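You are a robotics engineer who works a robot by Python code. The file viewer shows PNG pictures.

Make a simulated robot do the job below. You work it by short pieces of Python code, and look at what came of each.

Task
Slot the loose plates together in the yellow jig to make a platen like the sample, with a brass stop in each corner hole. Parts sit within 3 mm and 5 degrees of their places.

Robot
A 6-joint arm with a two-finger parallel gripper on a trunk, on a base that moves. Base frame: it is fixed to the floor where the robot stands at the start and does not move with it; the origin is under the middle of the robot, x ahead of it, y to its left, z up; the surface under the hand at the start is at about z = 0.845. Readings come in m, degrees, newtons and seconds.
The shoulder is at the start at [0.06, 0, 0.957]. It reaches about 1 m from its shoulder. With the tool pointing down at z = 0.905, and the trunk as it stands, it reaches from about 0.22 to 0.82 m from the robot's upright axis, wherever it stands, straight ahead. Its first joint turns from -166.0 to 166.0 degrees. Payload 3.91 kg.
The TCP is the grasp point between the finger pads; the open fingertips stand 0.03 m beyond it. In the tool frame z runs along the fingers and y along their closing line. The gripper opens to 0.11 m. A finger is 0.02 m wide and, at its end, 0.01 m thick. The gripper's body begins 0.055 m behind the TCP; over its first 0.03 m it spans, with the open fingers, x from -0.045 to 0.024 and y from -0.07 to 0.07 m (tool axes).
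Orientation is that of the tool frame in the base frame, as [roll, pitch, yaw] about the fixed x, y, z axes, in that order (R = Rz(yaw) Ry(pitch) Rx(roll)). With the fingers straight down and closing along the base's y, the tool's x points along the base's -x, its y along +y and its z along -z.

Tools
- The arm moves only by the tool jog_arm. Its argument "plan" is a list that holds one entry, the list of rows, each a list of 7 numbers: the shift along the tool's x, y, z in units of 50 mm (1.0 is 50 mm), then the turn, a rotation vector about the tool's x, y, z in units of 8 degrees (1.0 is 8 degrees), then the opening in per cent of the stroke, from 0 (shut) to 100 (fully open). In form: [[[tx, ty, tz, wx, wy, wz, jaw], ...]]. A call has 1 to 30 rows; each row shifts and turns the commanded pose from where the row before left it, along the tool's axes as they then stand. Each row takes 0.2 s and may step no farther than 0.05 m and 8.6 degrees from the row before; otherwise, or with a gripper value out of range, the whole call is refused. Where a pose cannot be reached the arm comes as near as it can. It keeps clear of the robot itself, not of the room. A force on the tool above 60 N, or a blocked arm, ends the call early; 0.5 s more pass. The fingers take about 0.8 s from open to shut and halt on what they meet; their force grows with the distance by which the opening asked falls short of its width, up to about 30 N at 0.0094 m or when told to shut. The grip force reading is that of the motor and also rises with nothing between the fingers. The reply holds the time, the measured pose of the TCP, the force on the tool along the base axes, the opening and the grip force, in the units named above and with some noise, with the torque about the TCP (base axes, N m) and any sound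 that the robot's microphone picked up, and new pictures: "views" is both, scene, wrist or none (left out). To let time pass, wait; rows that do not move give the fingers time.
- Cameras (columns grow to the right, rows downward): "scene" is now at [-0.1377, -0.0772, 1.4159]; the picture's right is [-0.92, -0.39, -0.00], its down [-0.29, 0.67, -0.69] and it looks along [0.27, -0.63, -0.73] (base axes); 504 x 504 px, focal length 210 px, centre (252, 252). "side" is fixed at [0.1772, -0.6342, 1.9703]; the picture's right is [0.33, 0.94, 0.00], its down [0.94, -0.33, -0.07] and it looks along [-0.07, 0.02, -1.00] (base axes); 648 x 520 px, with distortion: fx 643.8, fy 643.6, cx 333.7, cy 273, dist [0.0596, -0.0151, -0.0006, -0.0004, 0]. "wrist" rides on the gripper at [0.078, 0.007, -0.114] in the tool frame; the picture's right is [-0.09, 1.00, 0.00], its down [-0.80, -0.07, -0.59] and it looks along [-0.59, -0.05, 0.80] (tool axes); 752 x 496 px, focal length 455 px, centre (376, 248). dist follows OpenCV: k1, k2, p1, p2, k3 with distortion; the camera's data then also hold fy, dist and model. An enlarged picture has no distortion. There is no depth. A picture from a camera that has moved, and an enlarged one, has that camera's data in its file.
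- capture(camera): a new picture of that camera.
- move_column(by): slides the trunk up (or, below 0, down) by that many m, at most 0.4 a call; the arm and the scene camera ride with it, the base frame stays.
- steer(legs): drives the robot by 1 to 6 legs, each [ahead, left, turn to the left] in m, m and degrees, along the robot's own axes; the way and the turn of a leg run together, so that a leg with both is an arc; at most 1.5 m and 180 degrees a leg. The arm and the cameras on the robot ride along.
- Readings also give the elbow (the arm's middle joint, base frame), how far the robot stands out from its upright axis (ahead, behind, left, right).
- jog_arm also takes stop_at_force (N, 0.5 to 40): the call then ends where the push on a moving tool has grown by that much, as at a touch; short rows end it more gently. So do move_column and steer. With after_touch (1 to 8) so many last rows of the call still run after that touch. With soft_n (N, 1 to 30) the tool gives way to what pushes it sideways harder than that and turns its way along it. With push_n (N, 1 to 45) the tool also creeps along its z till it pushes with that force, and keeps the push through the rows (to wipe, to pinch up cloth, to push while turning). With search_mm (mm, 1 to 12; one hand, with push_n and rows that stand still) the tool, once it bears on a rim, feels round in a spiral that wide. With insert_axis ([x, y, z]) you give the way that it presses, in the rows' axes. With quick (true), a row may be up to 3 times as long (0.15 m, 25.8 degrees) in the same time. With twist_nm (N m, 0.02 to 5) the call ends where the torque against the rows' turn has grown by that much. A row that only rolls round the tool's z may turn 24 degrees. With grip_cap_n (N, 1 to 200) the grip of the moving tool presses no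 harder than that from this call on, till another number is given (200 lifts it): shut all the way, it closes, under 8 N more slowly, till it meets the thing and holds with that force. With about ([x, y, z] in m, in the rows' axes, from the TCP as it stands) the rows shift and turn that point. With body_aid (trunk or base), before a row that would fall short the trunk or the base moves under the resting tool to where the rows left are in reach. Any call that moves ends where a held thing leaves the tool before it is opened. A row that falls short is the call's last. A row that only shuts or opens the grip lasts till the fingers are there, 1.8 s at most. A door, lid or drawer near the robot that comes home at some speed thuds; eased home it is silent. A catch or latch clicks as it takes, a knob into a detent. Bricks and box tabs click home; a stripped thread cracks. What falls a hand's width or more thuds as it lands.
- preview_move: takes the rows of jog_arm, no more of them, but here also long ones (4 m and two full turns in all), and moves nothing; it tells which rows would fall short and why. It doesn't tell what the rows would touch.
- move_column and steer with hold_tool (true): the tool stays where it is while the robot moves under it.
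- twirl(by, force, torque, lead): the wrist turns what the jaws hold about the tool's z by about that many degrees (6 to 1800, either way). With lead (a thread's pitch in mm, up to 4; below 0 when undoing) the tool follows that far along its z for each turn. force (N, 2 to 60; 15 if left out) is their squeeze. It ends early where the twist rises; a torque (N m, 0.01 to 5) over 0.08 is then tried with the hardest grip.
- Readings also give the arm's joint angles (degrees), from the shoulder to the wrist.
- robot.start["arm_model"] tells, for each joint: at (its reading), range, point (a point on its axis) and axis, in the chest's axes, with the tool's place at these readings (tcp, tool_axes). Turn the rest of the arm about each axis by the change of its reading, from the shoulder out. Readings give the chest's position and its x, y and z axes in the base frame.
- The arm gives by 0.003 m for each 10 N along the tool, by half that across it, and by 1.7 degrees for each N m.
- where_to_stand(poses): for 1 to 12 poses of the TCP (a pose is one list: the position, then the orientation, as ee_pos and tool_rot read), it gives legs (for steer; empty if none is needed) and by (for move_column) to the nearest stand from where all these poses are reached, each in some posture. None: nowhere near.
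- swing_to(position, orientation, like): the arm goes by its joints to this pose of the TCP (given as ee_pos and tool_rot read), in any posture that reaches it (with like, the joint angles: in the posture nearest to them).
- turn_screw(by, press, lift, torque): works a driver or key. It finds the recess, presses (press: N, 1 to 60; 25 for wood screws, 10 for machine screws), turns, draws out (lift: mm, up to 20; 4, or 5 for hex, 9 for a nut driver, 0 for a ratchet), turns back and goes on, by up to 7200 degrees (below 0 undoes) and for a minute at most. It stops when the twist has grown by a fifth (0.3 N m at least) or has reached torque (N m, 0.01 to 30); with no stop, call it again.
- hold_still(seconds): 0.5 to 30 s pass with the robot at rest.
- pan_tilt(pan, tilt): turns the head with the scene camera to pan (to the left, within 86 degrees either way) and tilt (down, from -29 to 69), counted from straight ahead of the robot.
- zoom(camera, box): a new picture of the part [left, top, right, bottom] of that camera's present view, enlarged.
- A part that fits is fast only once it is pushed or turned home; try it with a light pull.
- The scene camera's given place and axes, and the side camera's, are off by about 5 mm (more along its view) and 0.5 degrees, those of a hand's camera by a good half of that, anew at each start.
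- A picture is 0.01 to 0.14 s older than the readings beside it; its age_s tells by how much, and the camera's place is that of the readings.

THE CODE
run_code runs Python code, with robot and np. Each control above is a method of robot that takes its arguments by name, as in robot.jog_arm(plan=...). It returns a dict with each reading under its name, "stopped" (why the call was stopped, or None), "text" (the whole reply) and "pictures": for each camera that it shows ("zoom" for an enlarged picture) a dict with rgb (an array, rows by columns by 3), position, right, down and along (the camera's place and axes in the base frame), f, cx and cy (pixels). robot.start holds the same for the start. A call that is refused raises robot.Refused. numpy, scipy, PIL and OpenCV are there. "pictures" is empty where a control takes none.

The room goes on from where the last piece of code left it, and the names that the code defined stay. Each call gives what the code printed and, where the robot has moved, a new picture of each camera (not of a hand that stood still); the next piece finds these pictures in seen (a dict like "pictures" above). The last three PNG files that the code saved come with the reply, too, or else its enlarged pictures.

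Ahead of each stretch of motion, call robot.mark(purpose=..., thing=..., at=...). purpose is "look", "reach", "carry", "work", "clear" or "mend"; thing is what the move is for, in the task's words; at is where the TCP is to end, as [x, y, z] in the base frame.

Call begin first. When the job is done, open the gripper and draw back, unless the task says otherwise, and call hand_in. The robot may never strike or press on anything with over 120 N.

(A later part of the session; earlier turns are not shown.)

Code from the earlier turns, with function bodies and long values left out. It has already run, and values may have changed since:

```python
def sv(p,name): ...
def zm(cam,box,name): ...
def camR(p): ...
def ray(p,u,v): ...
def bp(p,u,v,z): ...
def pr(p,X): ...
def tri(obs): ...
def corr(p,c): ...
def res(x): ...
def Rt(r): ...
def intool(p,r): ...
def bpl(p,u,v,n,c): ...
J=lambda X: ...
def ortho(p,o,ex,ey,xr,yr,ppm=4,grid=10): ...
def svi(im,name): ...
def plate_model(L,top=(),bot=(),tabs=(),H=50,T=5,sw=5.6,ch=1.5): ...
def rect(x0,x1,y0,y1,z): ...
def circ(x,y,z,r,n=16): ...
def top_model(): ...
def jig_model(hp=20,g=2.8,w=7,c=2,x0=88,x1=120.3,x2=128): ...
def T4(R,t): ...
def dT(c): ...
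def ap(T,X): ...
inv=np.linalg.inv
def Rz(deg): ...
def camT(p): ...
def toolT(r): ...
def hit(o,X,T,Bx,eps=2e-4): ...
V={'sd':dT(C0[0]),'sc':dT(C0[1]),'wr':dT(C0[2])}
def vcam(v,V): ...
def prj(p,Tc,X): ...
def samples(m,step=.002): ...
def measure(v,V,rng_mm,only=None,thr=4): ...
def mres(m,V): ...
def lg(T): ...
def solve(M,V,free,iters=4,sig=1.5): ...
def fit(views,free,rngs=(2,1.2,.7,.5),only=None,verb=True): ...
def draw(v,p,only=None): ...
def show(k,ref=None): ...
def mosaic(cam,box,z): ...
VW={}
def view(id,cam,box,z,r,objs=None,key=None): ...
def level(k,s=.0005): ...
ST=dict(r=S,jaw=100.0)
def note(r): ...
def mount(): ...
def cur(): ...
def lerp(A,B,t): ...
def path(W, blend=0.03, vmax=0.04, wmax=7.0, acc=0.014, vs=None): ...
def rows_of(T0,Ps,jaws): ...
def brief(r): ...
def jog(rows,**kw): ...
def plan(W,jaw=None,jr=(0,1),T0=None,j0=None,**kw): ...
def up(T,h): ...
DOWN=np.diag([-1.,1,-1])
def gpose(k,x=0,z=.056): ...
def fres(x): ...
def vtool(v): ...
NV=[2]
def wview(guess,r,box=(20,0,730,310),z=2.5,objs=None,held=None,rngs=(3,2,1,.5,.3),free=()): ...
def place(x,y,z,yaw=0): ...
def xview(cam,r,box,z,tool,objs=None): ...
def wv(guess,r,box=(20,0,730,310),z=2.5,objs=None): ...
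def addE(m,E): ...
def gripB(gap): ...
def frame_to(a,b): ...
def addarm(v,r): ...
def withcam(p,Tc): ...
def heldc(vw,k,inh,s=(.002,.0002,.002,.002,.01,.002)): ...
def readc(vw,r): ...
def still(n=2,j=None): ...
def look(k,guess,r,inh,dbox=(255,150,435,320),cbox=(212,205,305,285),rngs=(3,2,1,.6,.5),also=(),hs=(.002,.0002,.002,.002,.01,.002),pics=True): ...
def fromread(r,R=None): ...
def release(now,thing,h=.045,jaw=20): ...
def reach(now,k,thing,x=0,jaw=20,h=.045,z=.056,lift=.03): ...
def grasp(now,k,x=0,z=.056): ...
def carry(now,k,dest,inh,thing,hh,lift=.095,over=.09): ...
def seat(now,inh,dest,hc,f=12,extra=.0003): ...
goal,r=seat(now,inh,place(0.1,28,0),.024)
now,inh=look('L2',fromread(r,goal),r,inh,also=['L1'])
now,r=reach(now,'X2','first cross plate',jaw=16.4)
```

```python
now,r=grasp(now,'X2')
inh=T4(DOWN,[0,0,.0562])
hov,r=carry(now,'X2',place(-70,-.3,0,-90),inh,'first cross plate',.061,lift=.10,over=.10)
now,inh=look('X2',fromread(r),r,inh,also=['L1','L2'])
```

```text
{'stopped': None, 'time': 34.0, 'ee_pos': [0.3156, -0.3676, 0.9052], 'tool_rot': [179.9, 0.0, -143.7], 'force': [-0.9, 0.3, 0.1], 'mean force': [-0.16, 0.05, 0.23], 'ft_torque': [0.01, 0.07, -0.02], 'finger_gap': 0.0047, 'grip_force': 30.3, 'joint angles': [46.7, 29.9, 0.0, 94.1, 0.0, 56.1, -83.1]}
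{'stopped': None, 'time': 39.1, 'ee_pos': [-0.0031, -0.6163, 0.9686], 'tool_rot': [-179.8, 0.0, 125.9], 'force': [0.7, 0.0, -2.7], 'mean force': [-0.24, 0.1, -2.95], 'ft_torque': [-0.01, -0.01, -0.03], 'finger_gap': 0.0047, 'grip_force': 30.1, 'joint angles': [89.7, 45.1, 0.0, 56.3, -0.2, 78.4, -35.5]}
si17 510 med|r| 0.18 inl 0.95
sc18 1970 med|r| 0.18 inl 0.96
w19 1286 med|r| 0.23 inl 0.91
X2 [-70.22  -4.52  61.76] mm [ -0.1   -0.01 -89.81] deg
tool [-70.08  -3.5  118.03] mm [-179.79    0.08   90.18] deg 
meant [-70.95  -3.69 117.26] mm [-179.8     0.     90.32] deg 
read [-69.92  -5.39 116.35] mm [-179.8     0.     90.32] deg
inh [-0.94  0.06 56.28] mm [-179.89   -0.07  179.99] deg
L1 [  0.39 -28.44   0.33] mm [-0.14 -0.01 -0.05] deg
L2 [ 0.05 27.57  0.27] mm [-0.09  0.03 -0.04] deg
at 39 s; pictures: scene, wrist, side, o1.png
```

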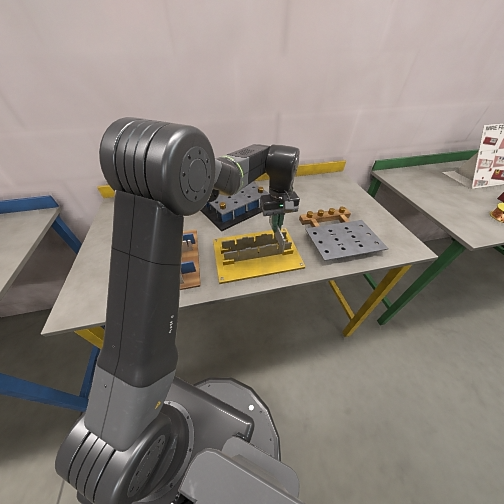

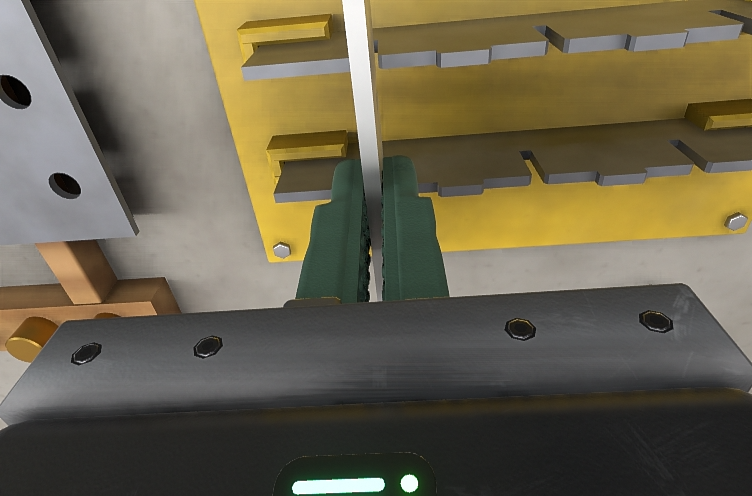

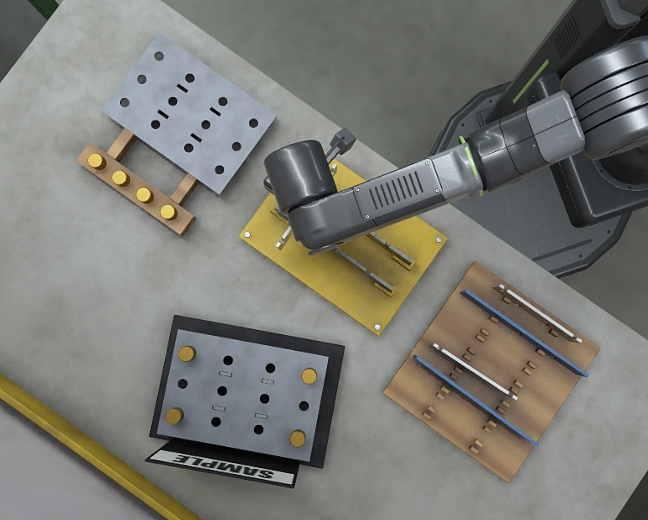

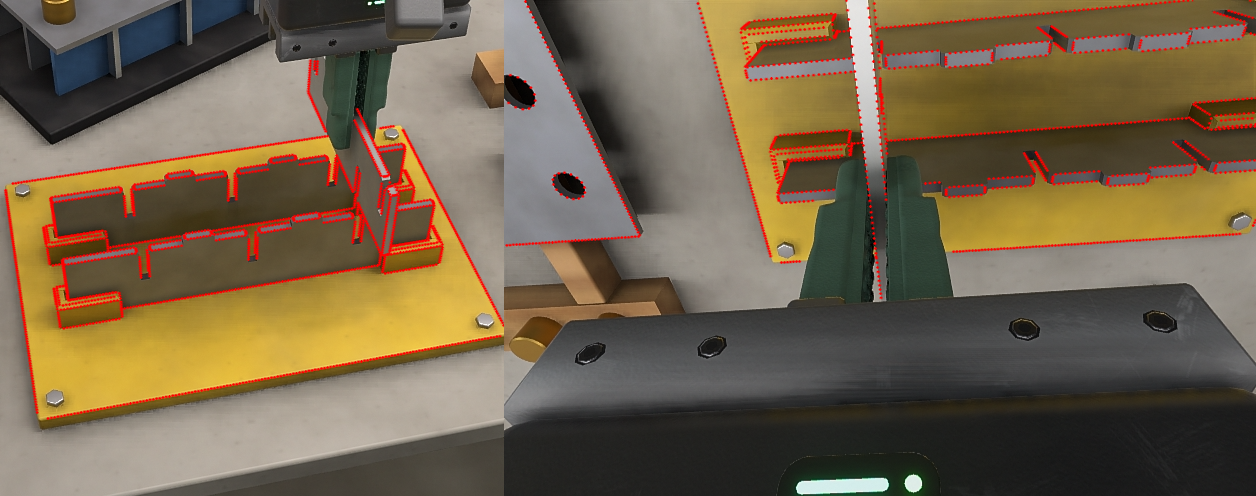

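```python
goal,r=seat(now,inh,place(-69.8,-.4,0.3,-89.9),.054)
now,inh=look('X2',fromread(r),r,inh,also=['L1','L2'])
```

```text
{'stopped': None, 'time': 42.5, 'ee_pos': [-0.0053, -0.612, 0.9075], 'tool_rot': [-179.9, 0.0, 125.9], 'force': [0.8, -2.5, -0.9], 'mean force': [-0.05, -1.53, -0.85], 'ft_torque': [0.01, 0.01, -0.03], 'finger_gap': 0.0047, 'grip_force': 29.9, 'joint angles': [89.9, 47.9, 0.0, 61.7, -0.2, 70.1, -35.7]}
si20 517 med|r| 0.16 inl 0.96
sc21 1763 med|r| 0.19 inl 0.96
w22 808 med|r| 0.31 inl 0.86
X2 [-69.64   0.51   0.29] mm [ -0.09  -0.   -89.86] deg
tool [-69.47   1.33  56.63] mm [-179.76   -0.02   90.15] deg 
meant [-70.11   1.61  55.88] mm [-179.9     0.     90.32] deg 
read [-69.21  -0.61  55.25] mm [-179.9     0.     90.32] deg
inh [-0.84  0.07 56.34] mm [-179.85    0.02 -179.99] deg
L1 [  0.17 -27.99   0.29] mm [-0.03  0.02 -0.23] deg
L2 [ 0.02 28.06  0.33] mm [ 0.04  0.05 -0.21] deg
at 43 s; pictures: scene, wrist, side, o1.png
```

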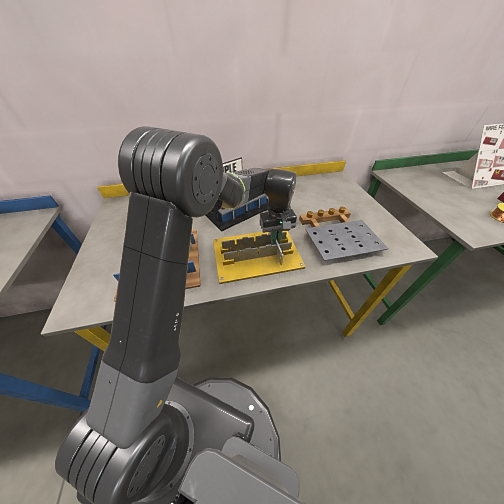

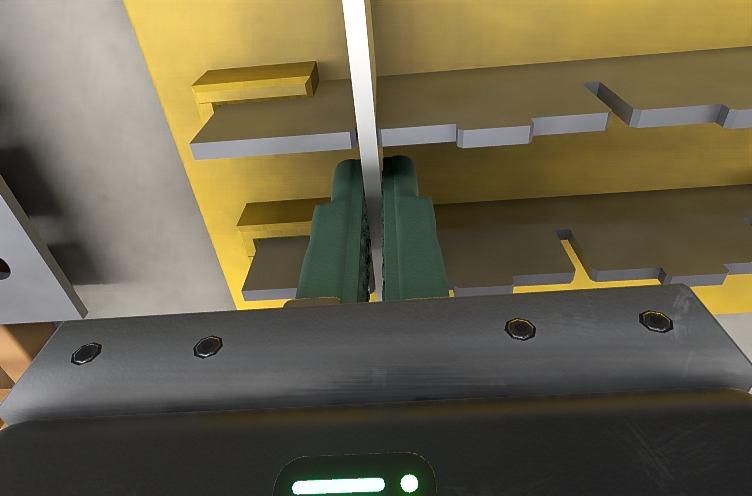

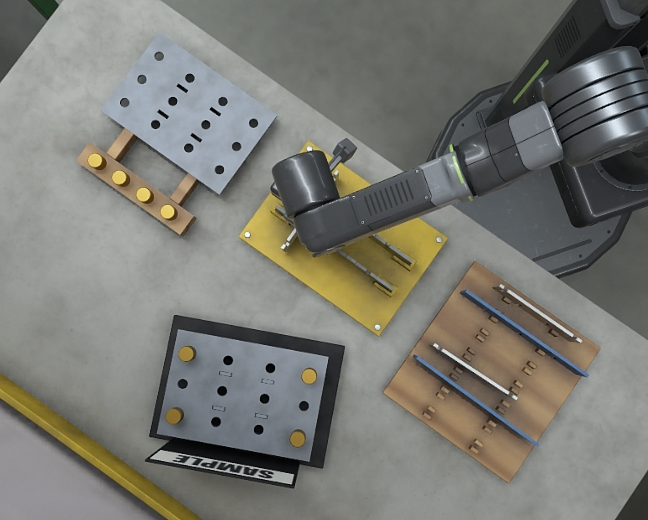

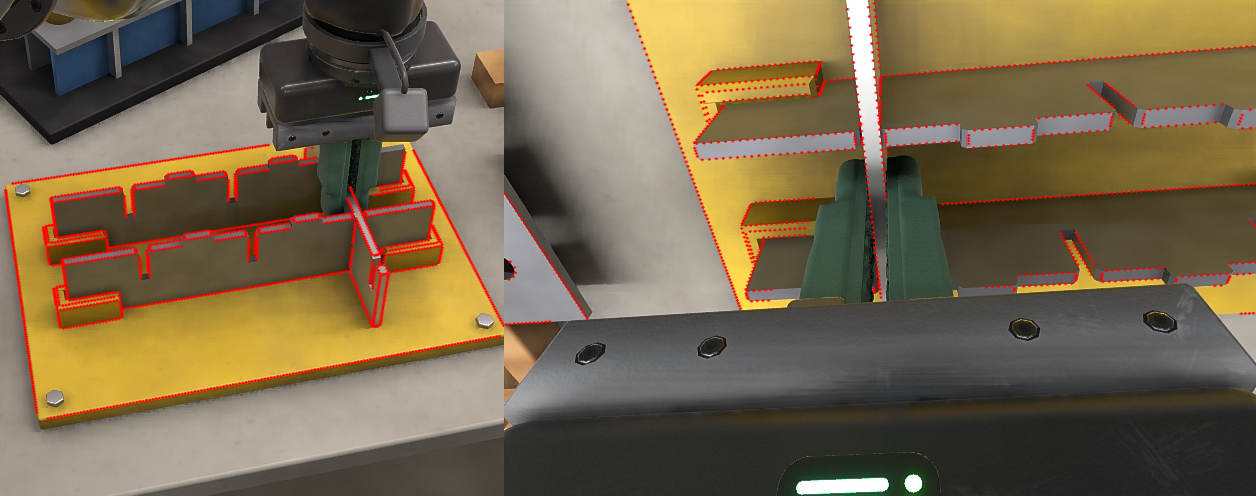

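```python
p=robot.zoom(camera='wrist',box=[435,90,625,175])['pictures']['zoom'];pw=withcam(p,vcam(ST['last'][2],V))
o=ap(V['L2'],np.array([[0,.0025,.05]]))[0]
svi(ortho(pw,o,V['L2'][:3,0],V['L2'][:3,2],(-52,8),(-10,15),18,5),'o2')
now,r=release(now,'first cross plate',jaw=20)
now,r=reach(now,'X3','second cross plate',jaw=20)
svi(draw(VW['w%d'%(NV[0]-1)],VW['w%d'%(NV[0]-1)]['full']),'o1')
```

```text
{'stopped': None, 'time': 44.4, 'ee_pos': [-0.0058, -0.6104, 0.9526], 'tool_rot': [-180.0, 0.0, 125.9], 'force': [0.6, -0.9, 0.4], 'ft_torque': [-0.03, 0.03, 0.01], 'finger_gap': 0.0218, 'grip_force': 0.1, 'joint angles': [89.9, 45.3, 0.0, 58.8, -0.1, 75.7, -35.7]}
{'stopped': None, 'time': 48.8, 'ee_pos': [0.3364, -0.4411, 0.9524], 'tool_rot': [180.0, 0.4, -142.6], 'force': [-0.3, 0.4, 0.1], 'ft_torque': [0.04, -0.01, -0.04], 'finger_gap': 0.0218, 'grip_force': 0.2, 'joint angles': [50.8, 34.3, 0.0, 77.7, 0.6, 67.9, -88.5]}
w23 778 med|r| 0.28 inl 0.94
tool rel X3 [  1.24  -0.02 102.52] mm [-179.94    0.49  179.73] deg read-vis [ 0.1 -0.1 -0.3]
at 49 s; pictures: scene, wrist, side, o2.png, o1.png
```

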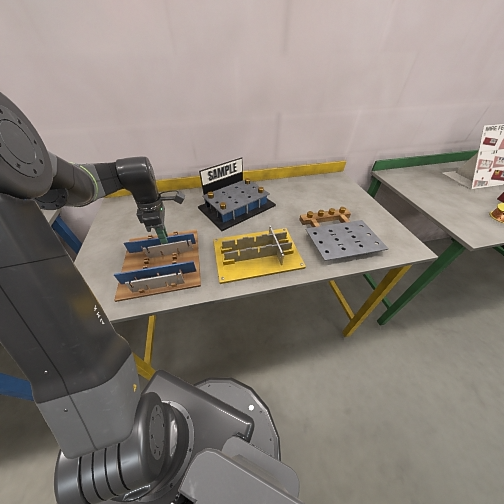

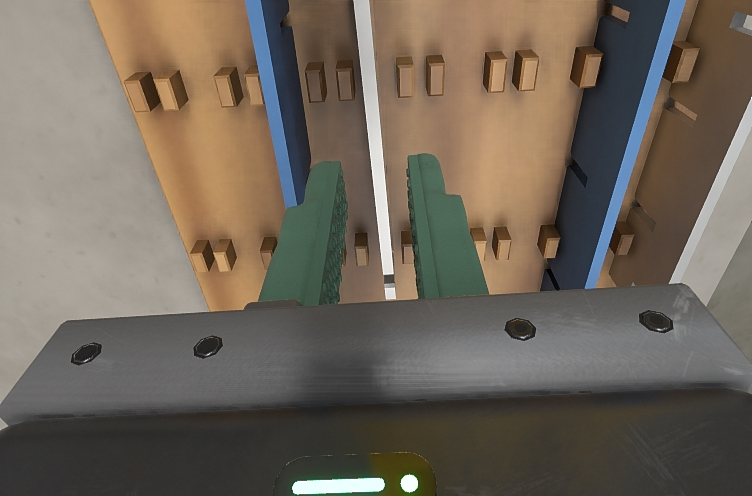

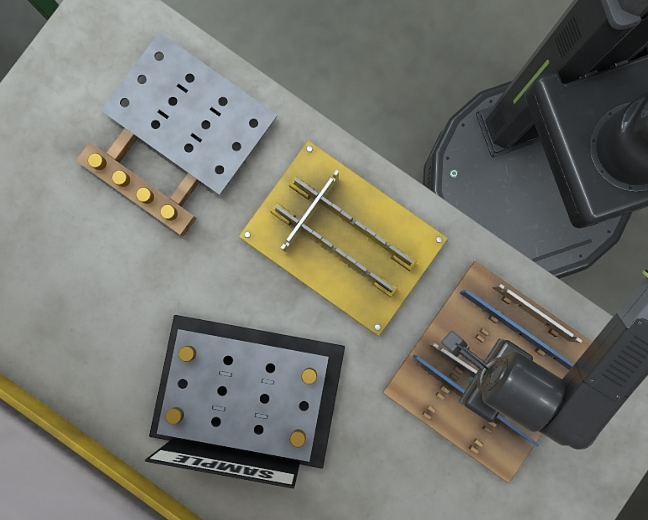

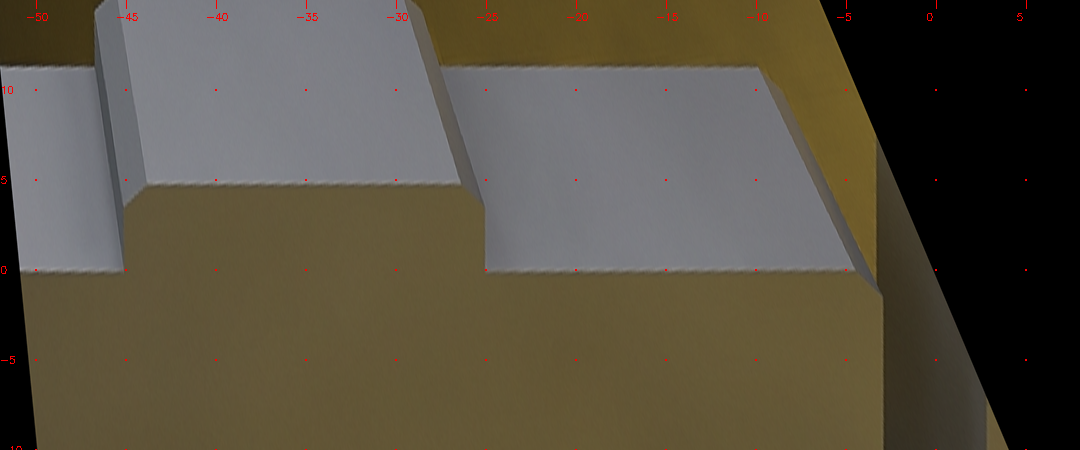

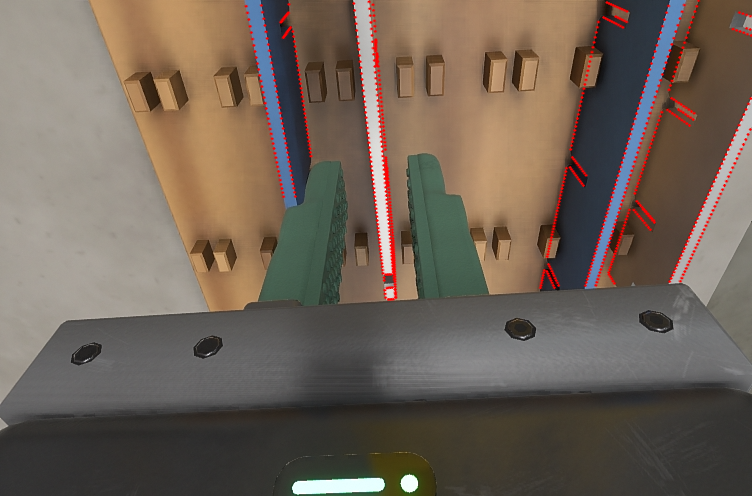

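```python
def mixrot(T,r,w=.7):
    T=T.copy();T[:3,:3]=lerp(T,toolT(r),w)[:3,:3];return T
now,r=grasp(now,'X3')
inh=T4(DOWN,[0,0,.0562])
hov,r=carry(mixrot(now,r),'X3',place(0.1,0,0,-90),inh,'second cross plate',.061,lift=.10,over=.10)
now,inh=look('X3',fromread(r),r,inh,also=['L1','L2','X2'])
```

```text
{'stopped': None, 'time': 51.0, 'ee_pos': [0.3357, -0.4436, 0.9057], 'tool_rot': [179.8, 0.0, -142.1], 'force': [-1.2, 0.6, -0.2], 'mean force': [-0.05, 0.23, -0.17], 'ft_torque': [0.02, 0.01, -0.02], 'finger_gap': 0.0046, 'grip_force': 30.0, 'joint angles': [50.9, 37.8, 0.0, 80.8, -0.1, 61.5, -88.8]}
{'stopped': None, 'time': 56.1, 'ee_pos': [0.0504, -0.573, 0.9692], 'tool_rot': [-179.6, 0.1, 125.8], 'force': [-0.4, -0.2, -2.4], 'mean force': [0.1, -0.25, -2.84], 'ft_torque': [0.0, -0.02, 0.01], 'finger_gap': 0.0046, 'grip_force': 30.2, 'joint angles': [84.2, 39.1, 0.0, 66.8, -0.3, 73.6, -29.9]}
si24 534 med|r| 0.19 inl 0.94
sc25 2200 med|r| 0.17 inl 0.97
w26 1612 med|r| 0.25 inl 0.95
X3 [-1.49 -1.95 61.81] mm [ -0.32  -0.05 -89.83] deg
tool [ -1.08  -0.28 118.36] mm [-179.51    0.3    90.18] deg 
meant [ -2.29   0.29 117.59] mm [-179.6     0.1    90.22] deg 
read [ -1.22  -1.3  116.95] mm [-179.6     0.1    90.22] deg
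inh [-1.37  0.07 56.56] mm [-179.84   -0.25 -179.99] deg
L1 [  0.33 -27.92   0.6 ] mm [-0.09 -0.08 -0.13] deg
L2 [ 0.16 28.15  0.61] mm [-0.07 -0.03 -0.14] deg
X2 [-69.4    0.82   0.83] mm [  0.04  -0.03 -89.81] deg
at 56 s; pictures: scene, wrist, side, o1.png
```

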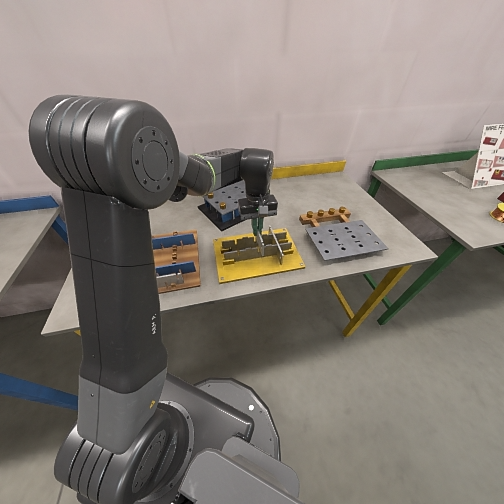

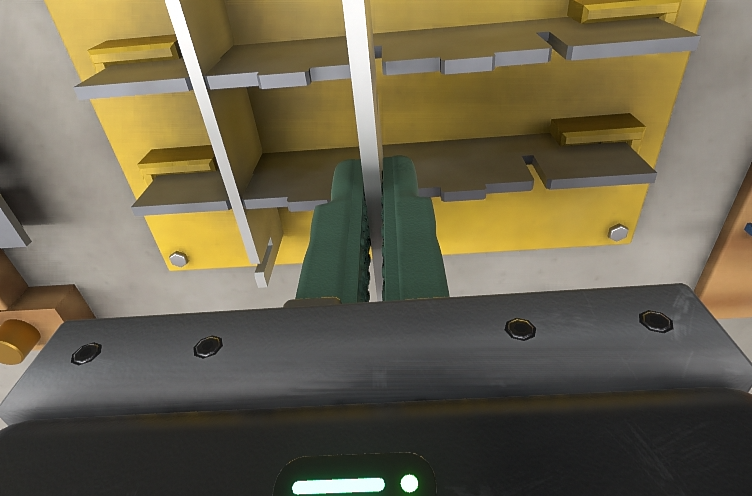

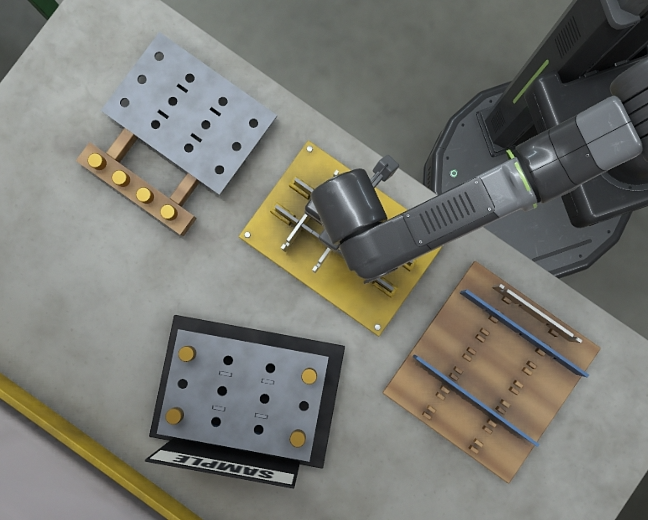

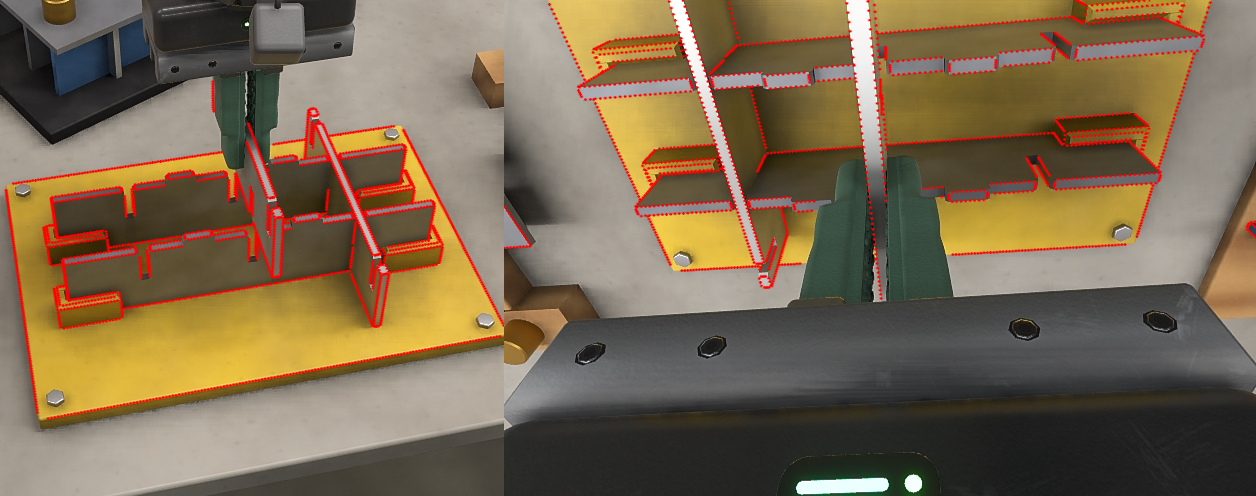

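```python
goal,r=seat(now,inh,place(0.2,0.1,0.4,-89.95),.054)
now,inh=look('X3',fromread(r),r,inh,also=['L1','L2','X2'])
```

```text
{'stopped': None, 'time': 59.5, 'ee_pos': [0.0515, -0.5699, 0.9077], 'tool_rot': [180.0, 0.3, 125.4], 'force': [-0.2, -1.3, -2.9], 'mean force': [-0.41, -1.66, -2.15], 'ft_torque': [-0.06, 0.01, 0.05], 'finger_gap': 0.0046, 'grip_force': 30.4, 'joint angles': [84.3, 42.6, 0.0, 71.4, 0.2, 65.6, -29.8]}
si27 648 med|r| 0.18 inl 0.93
sc28 1957 med|r| 0.17 inl 0.97
w29 1169 med|r| 0.27 inl 0.91
X3 [0.63 0.78 0.77] mm [  0.04  -0.03 -90.29] deg
tool [ 0.67  2.02 56.9 ] mm [-179.9     0.31   89.7 ] deg 
meant [ 0.15  2.49 56.54] mm [180.     0.3   89.82] deg 
read [ 1.48  0.58 55.45] mm [180.     0.3   89.82] deg
inh [-0.94  0.06 56.14] mm [-179.86   -0.28  179.98] deg
L1 [  0.28 -27.97   0.16] mm [-0.18  0.02 -0.16] deg
L2 [ 0.31 28.13  0.22] mm [-0.02  0.02 -0.11] deg
X2 [-69.53   0.56   0.2 ] mm [ -0.03   0.03 -89.85] deg
at 60 s; pictures: scene, wrist, side, o1.png
```

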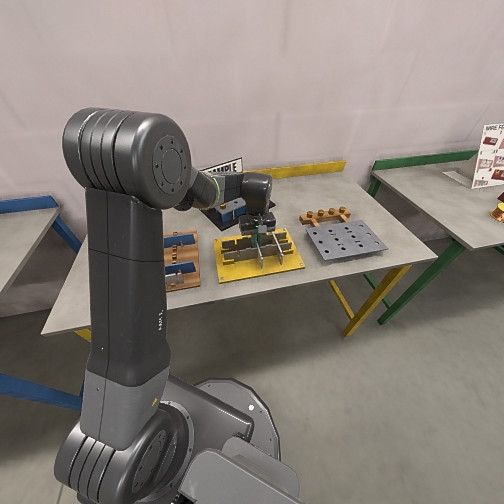

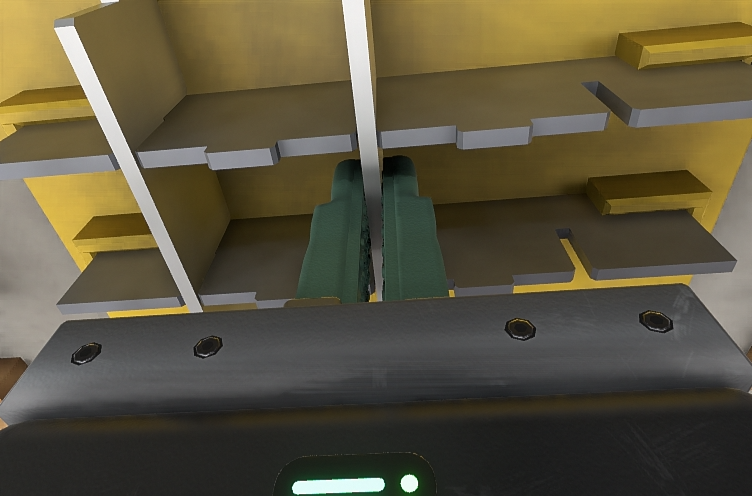

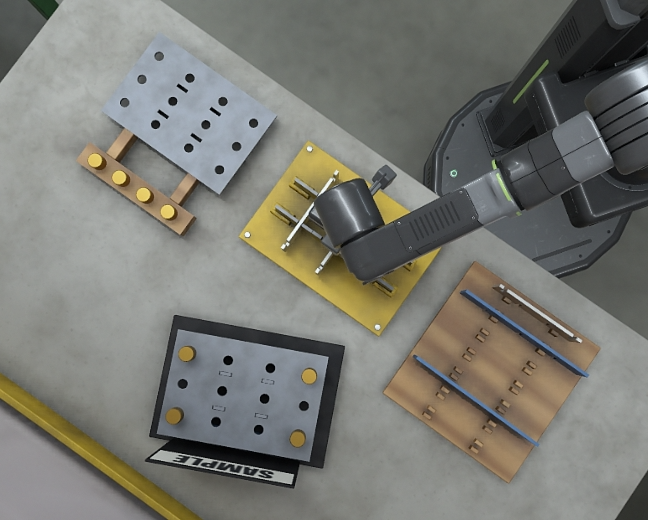

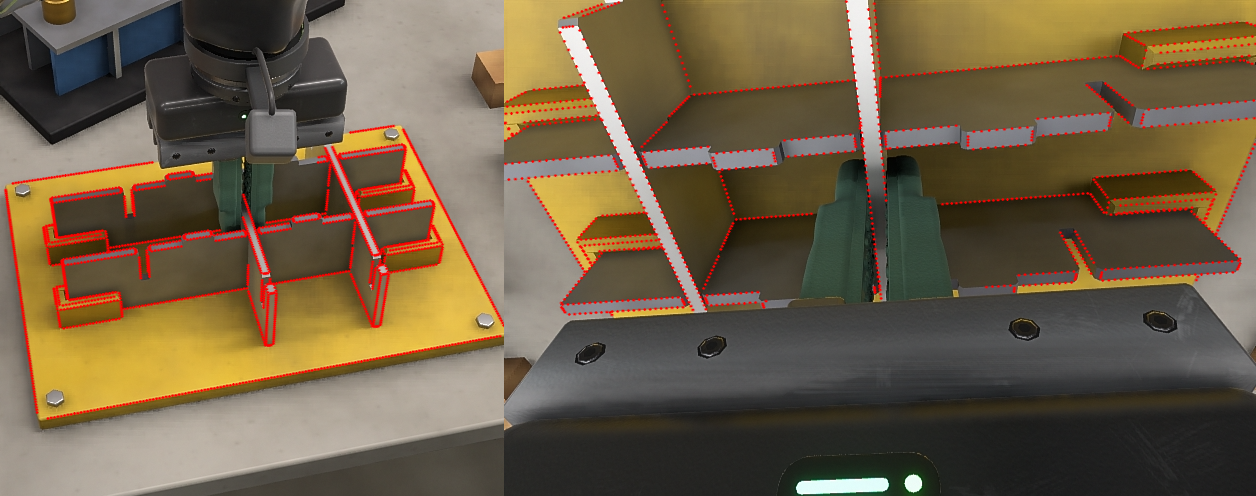

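```python
now,r=release(now,'second cross plate',jaw=20)
V['X3'][2,3]-=.0005
now,r=reach(mixrot(now,r),'X1','third cross plate',jaw=20)
svi(draw(VW['w%d'%(NV[0]-1)],VW['w%d'%(NV[0]-1)]['full']),'o1')
```

```text
{'stopped': None, 'time': 61.3, 'ee_pos': [0.0519, -0.5696, 0.9529], 'tool_rot': [179.9, 0.2, 125.4], 'force': [0.7, -0.2, 0.4], 'ft_torque': [-0.02, 0.0, -0.01], 'finger_gap': 0.0215, 'grip_force': 0.1, 'joint angles': [84.2, 39.9, 0.0, 68.3, 0.1, 71.7, -29.7]}
{'stopped': None, 'time': 65.1, 'ee_pos': [0.2808, -0.3092, 0.9506], 'tool_rot': [179.6, -0.1, -144.0], 'force': [0.1, -0.2, 0.6], 'ft_torque': [0.0, -0.01, 0.0], 'finger_gap': 0.0215, 'grip_force': 0.0, 'joint angles': [44.4, 18.4, 0.0, 101.8, -0.2, 60.1, -80.3]}
w30 479 med|r| 0.27 inl 0.91
tool rel X1 [ -0.16   0.22 101.52] mm [ 179.74   -0.15 -179.66] deg read-vis [ 0.6 -0.8 -1.1]
at 65 s; pictures: scene, wrist, side, o1.png
```

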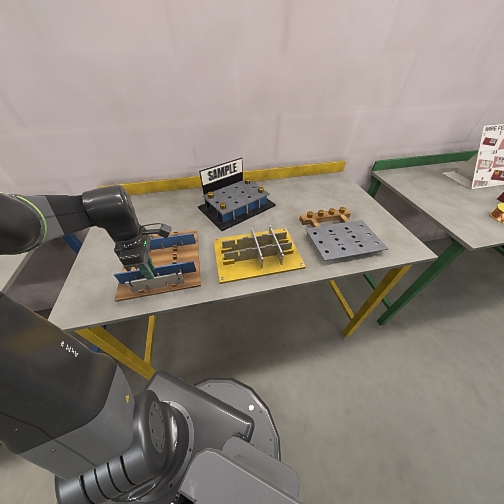

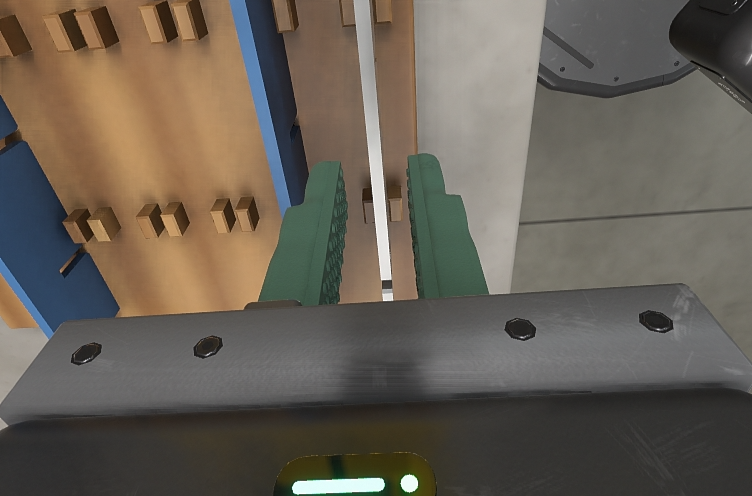

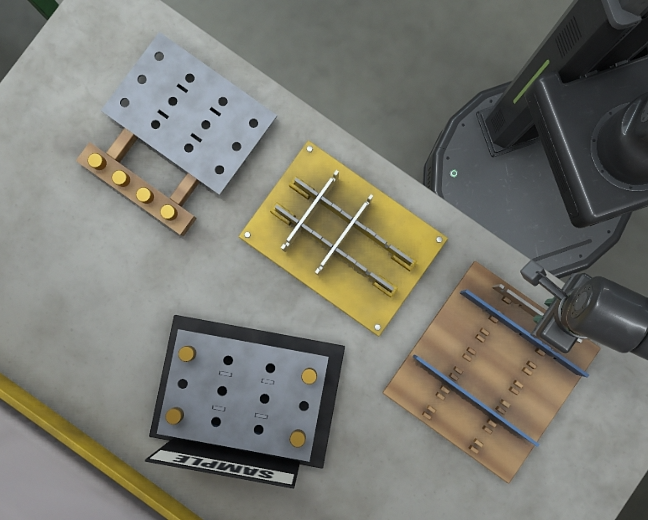

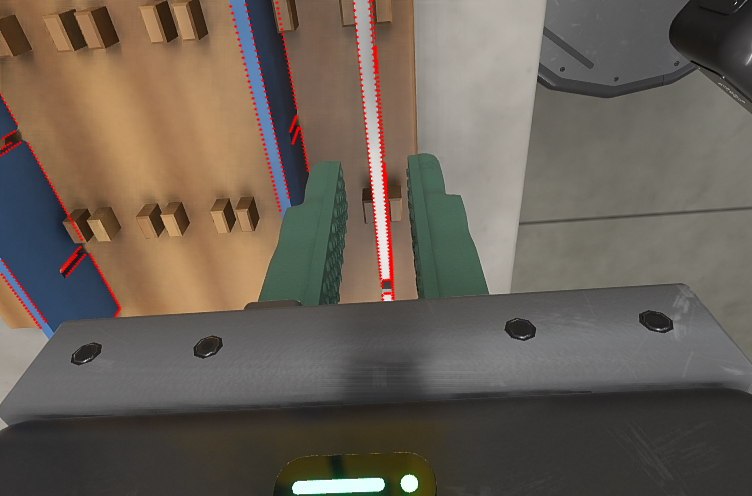

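```python
now,r=grasp(now,'X1')
inh=T4(DOWN,[0,0,.0562])
hov,r=carry(mixrot(now,r),'X1',place(70.2,0,0,-90),inh,'third cross plate',.061,lift=.10,over=.10)
now,inh=look('X1',fromread(r),r,inh,also=['L1','L2','X2','X3'])
```

```text
{'stopped': None, 'time': 67.7, 'ee_pos': [0.2827, -0.3095, 0.9053], 'tool_rot': [-180.0, 0.3, -144.5], 'force': [-0.5, 2.9, 0.3], 'mean force': [-0.2, 0.79, 0.44], 'ft_torque': [0.06, 0.08, 0.03], 'finger_gap': 0.0047, 'grip_force': 30.7, 'joint angles': [44.6, 23.0, 0.0, 105.0, 0.3, 52.0, -80.3]}
{'stopped': None, 'time': 72.2, 'ee_pos': [0.1088, -0.5299, 0.968], 'tool_rot': [179.9, 0.4, 125.6], 'force': [0.1, -0.2, -3.3], 'mean force': [0.28, -0.26, -3.05], 'ft_torque': [0.04, 0.04, 0.01], 'finger_gap': 0.0047, 'grip_force': 30.1, 'joint angles': [77.8, 34.4, 0.0, 74.8, 0.2, 70.3, -23.4]}
si31 1205 med|r| 0.14 inl 0.97
sc32 2464 med|r| 0.17 inl 0.97
w33 1664 med|r| 0.24 inl 0.91
X1 [70.22  1.81 60.83] mm [ -0.01  -0.05 -90.06] deg
tool [ 70.26   1.16 116.67] mm [-179.88    0.45   89.89] deg 
meant [ 70.06   1.33 116.16] mm [179.9    0.4   90.02] deg 
read [ 71.36  -0.22 115.76] mm [179.9    0.4   90.02] deg
inh [ 1.09  0.08 55.83] mm [-179.89   -0.4   179.95] deg
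L1 [  0.32 -28.03   0.3 ] mm [-0.07  0.06 -0.13] deg
L2 [ 0.35 28.06  0.29] mm [-0.07  0.03 -0.09] deg
X2 [-69.42   0.58   0.49] mm [ -0.05  -0.05 -89.83] deg
X3 [0.69 0.37 0.41] mm [ -0.04  -0.03 -90.17] deg
at 72 s; pictures: scene, wrist, side, o1.png
```

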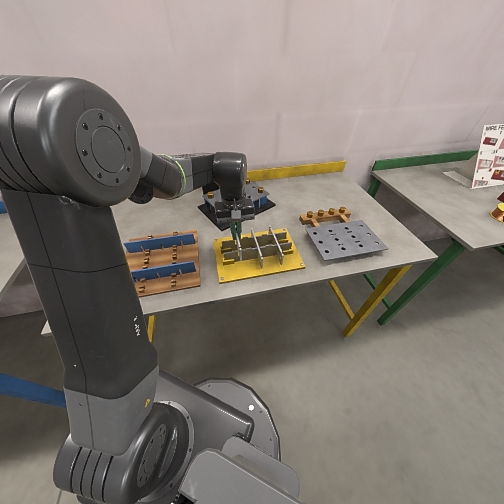

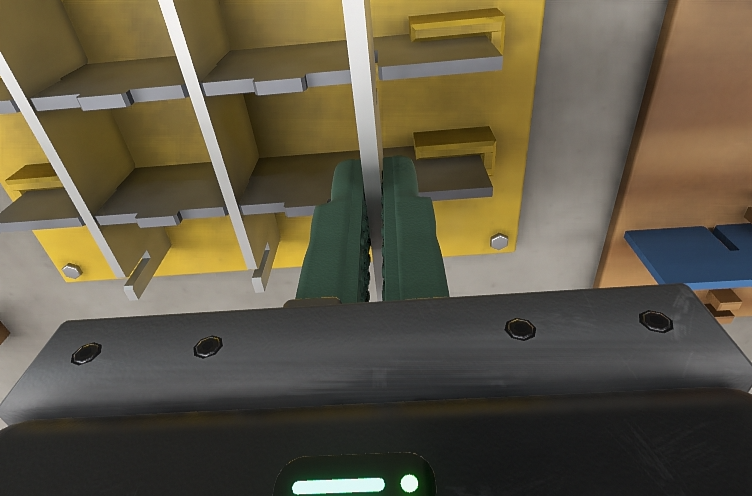

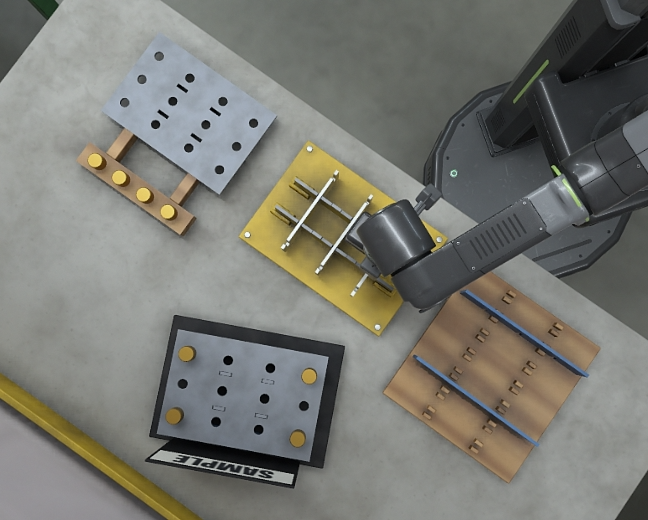

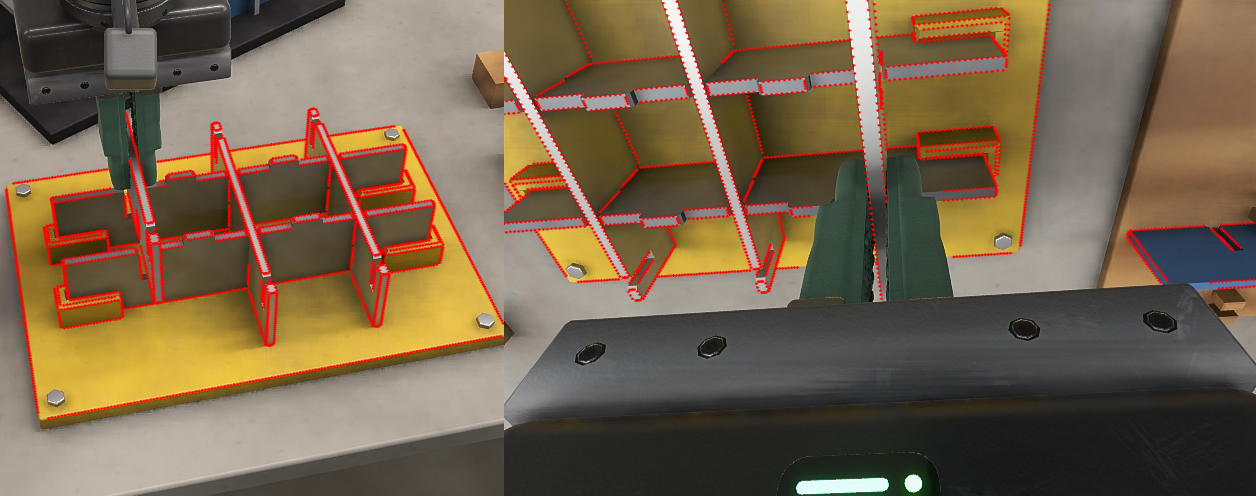

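```python
goal,r=seat(now,inh,place(70.3,0.0,0.1,-90),.054)
now,inh=look('X1',fromread(r),r,inh,also=['L1','L2','X2','X3'])
```

```text
{'stopped': None, 'time': 75.6, 'ee_pos': [0.1085, -0.5308, 0.9083], 'tool_rot': [179.9, 0.2, 125.6], 'force': [0.4, 1.2, -2.3], 'mean force': [0.09, 0.12, -2.06], 'ft_torque': [-0.03, 0.01, 0.05], 'finger_gap': 0.0047, 'grip_force': 30.1, 'joint angles': [77.8, 38.8, 0.0, 78.5, 0.2, 62.5, -23.4]}
si34 1246 med|r| 0.13 inl 0.97
sc35 2258 med|r| 0.18 inl 0.98
w36 901 med|r| 0.30 inl 0.88
X1 [70.26  0.29  1.27] mm [  0.2   -0.01 -90.02] deg
tool [70.07 -0.7  56.66] mm [179.9    0.21  89.95] deg 
meant [70.14  0.28 56.5 ] mm [179.9    0.2   90.02] deg 
read [70.59 -0.78 56.06] mm [179.9    0.2   90.02] deg
inh [ 1.19  0.09 55.39] mm [-179.9    -0.2   179.97] deg
L1 [  0.47 -28.     0.32] mm [-0.01 -0.06 -0.14] deg
L2 [ 0.46 28.02  0.35] mm [ 0.01 -0.03 -0.16] deg
X2 [-69.39   0.47   0.22] mm [  0.03   0.02 -89.83] deg
X3 [0.77 0.33 0.26] mm [  0.08   0.08 -90.16] deg
at 76 s; pictures: scene, wrist, side, o1.png
```

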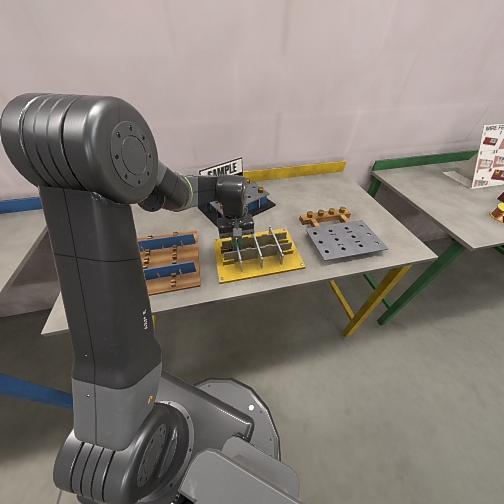

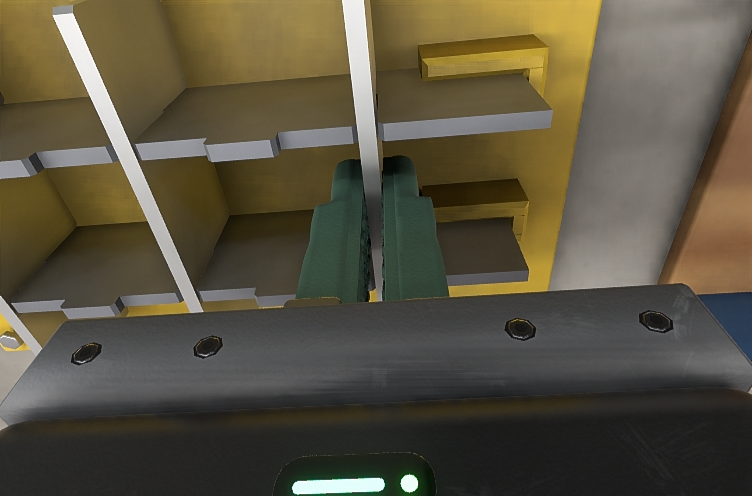

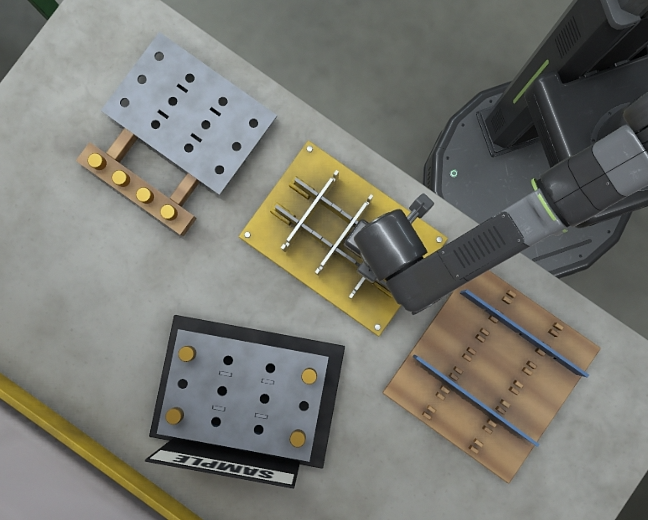

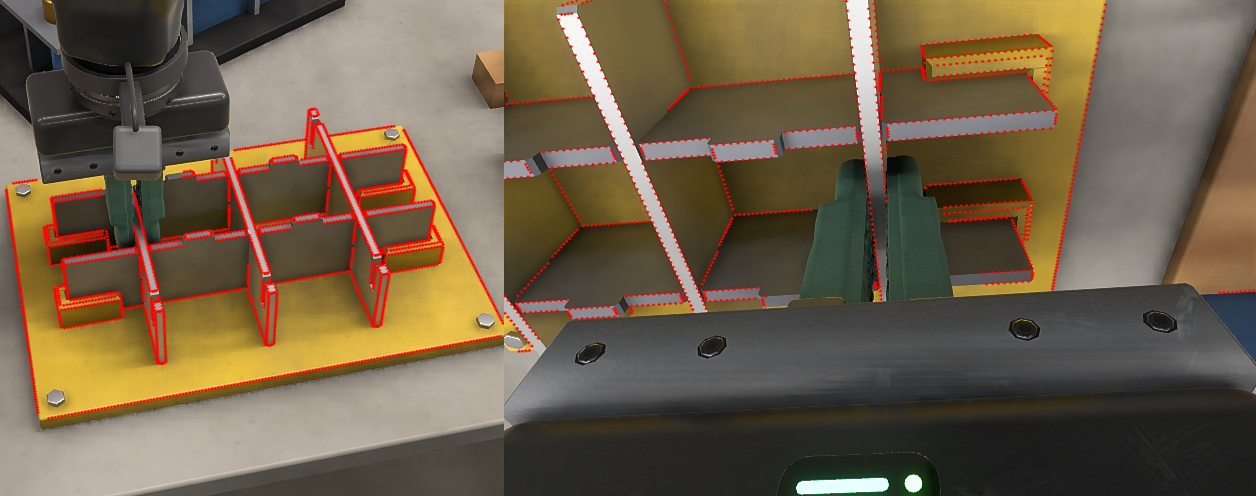

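```python
r=jog([[0,0,.0013/.05,0,0,0,0]],stop_at_force=12)
now=up(now,-.001);V['X1'][2,3]-=.001
now,r=release(now,'third cross plate',jaw=20)
now,r=reach(mixrot(now,r),'B2','far blue side plate',jaw=20,x=.017,z=.050,h=.05)
svi(draw(VW['w%d'%(NV[0]-1)],VW['w%d'%(NV[0]-1)]['full']),'o1')
```

```text
{'stopped': None, 'time': 76.0, 'ee_pos': [0.1085, -0.5308, 0.9083], 'tool_rot': [179.9, 0.2, 125.6], 'force': [1.6, 0.1, 2.5], 'ft_torque': [0.24, 0.17, 0.01], 'finger_gap': 0.0047, 'grip_force': 30.2, 'joint angles': [77.8, 38.8, 0.0, 78.5, 0.2, 62.5, -23.5]}
{'stopped': None, 'time': 78.3, 'ee_pos': [0.1085, -0.531, 0.9513], 'tool_rot': [179.8, 0.2, 125.6], 'force': [-0.5, 0.2, 0.3], 'ft_torque': [-0.01, 0.02, -0.01], 'finger_gap': 0.0217, 'grip_force': 0.0, 'joint angles': [77.8, 35.7, 0.0, 75.7, 0.2, 68.4, -23.5]}
{'stopped': None, 'time': 82.0, 'ee_pos': [0.3981, -0.4465, 0.9455], 'tool_rot': [179.8, -0.4, -145.0], 'force': [0.6, -0.3, -0.4], 'ft_torque': [0.0, 0.02, -0.01], 'finger_gap': 0.0217, 'grip_force': 0.1, 'joint angles': [46.0, 39.4, 0.0, 70.5, -0.4, 70.3, -80.8]}
w37 397 med|r| 0.24 inl 0.96
tool rel B2 [18.49 -2.47 96.49] mm [179.89  -0.4  179.82] deg read-vis [ 0.4  0.2 -1.2]
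at 82 s; pictures: scene, wrist, side, o1.png
```

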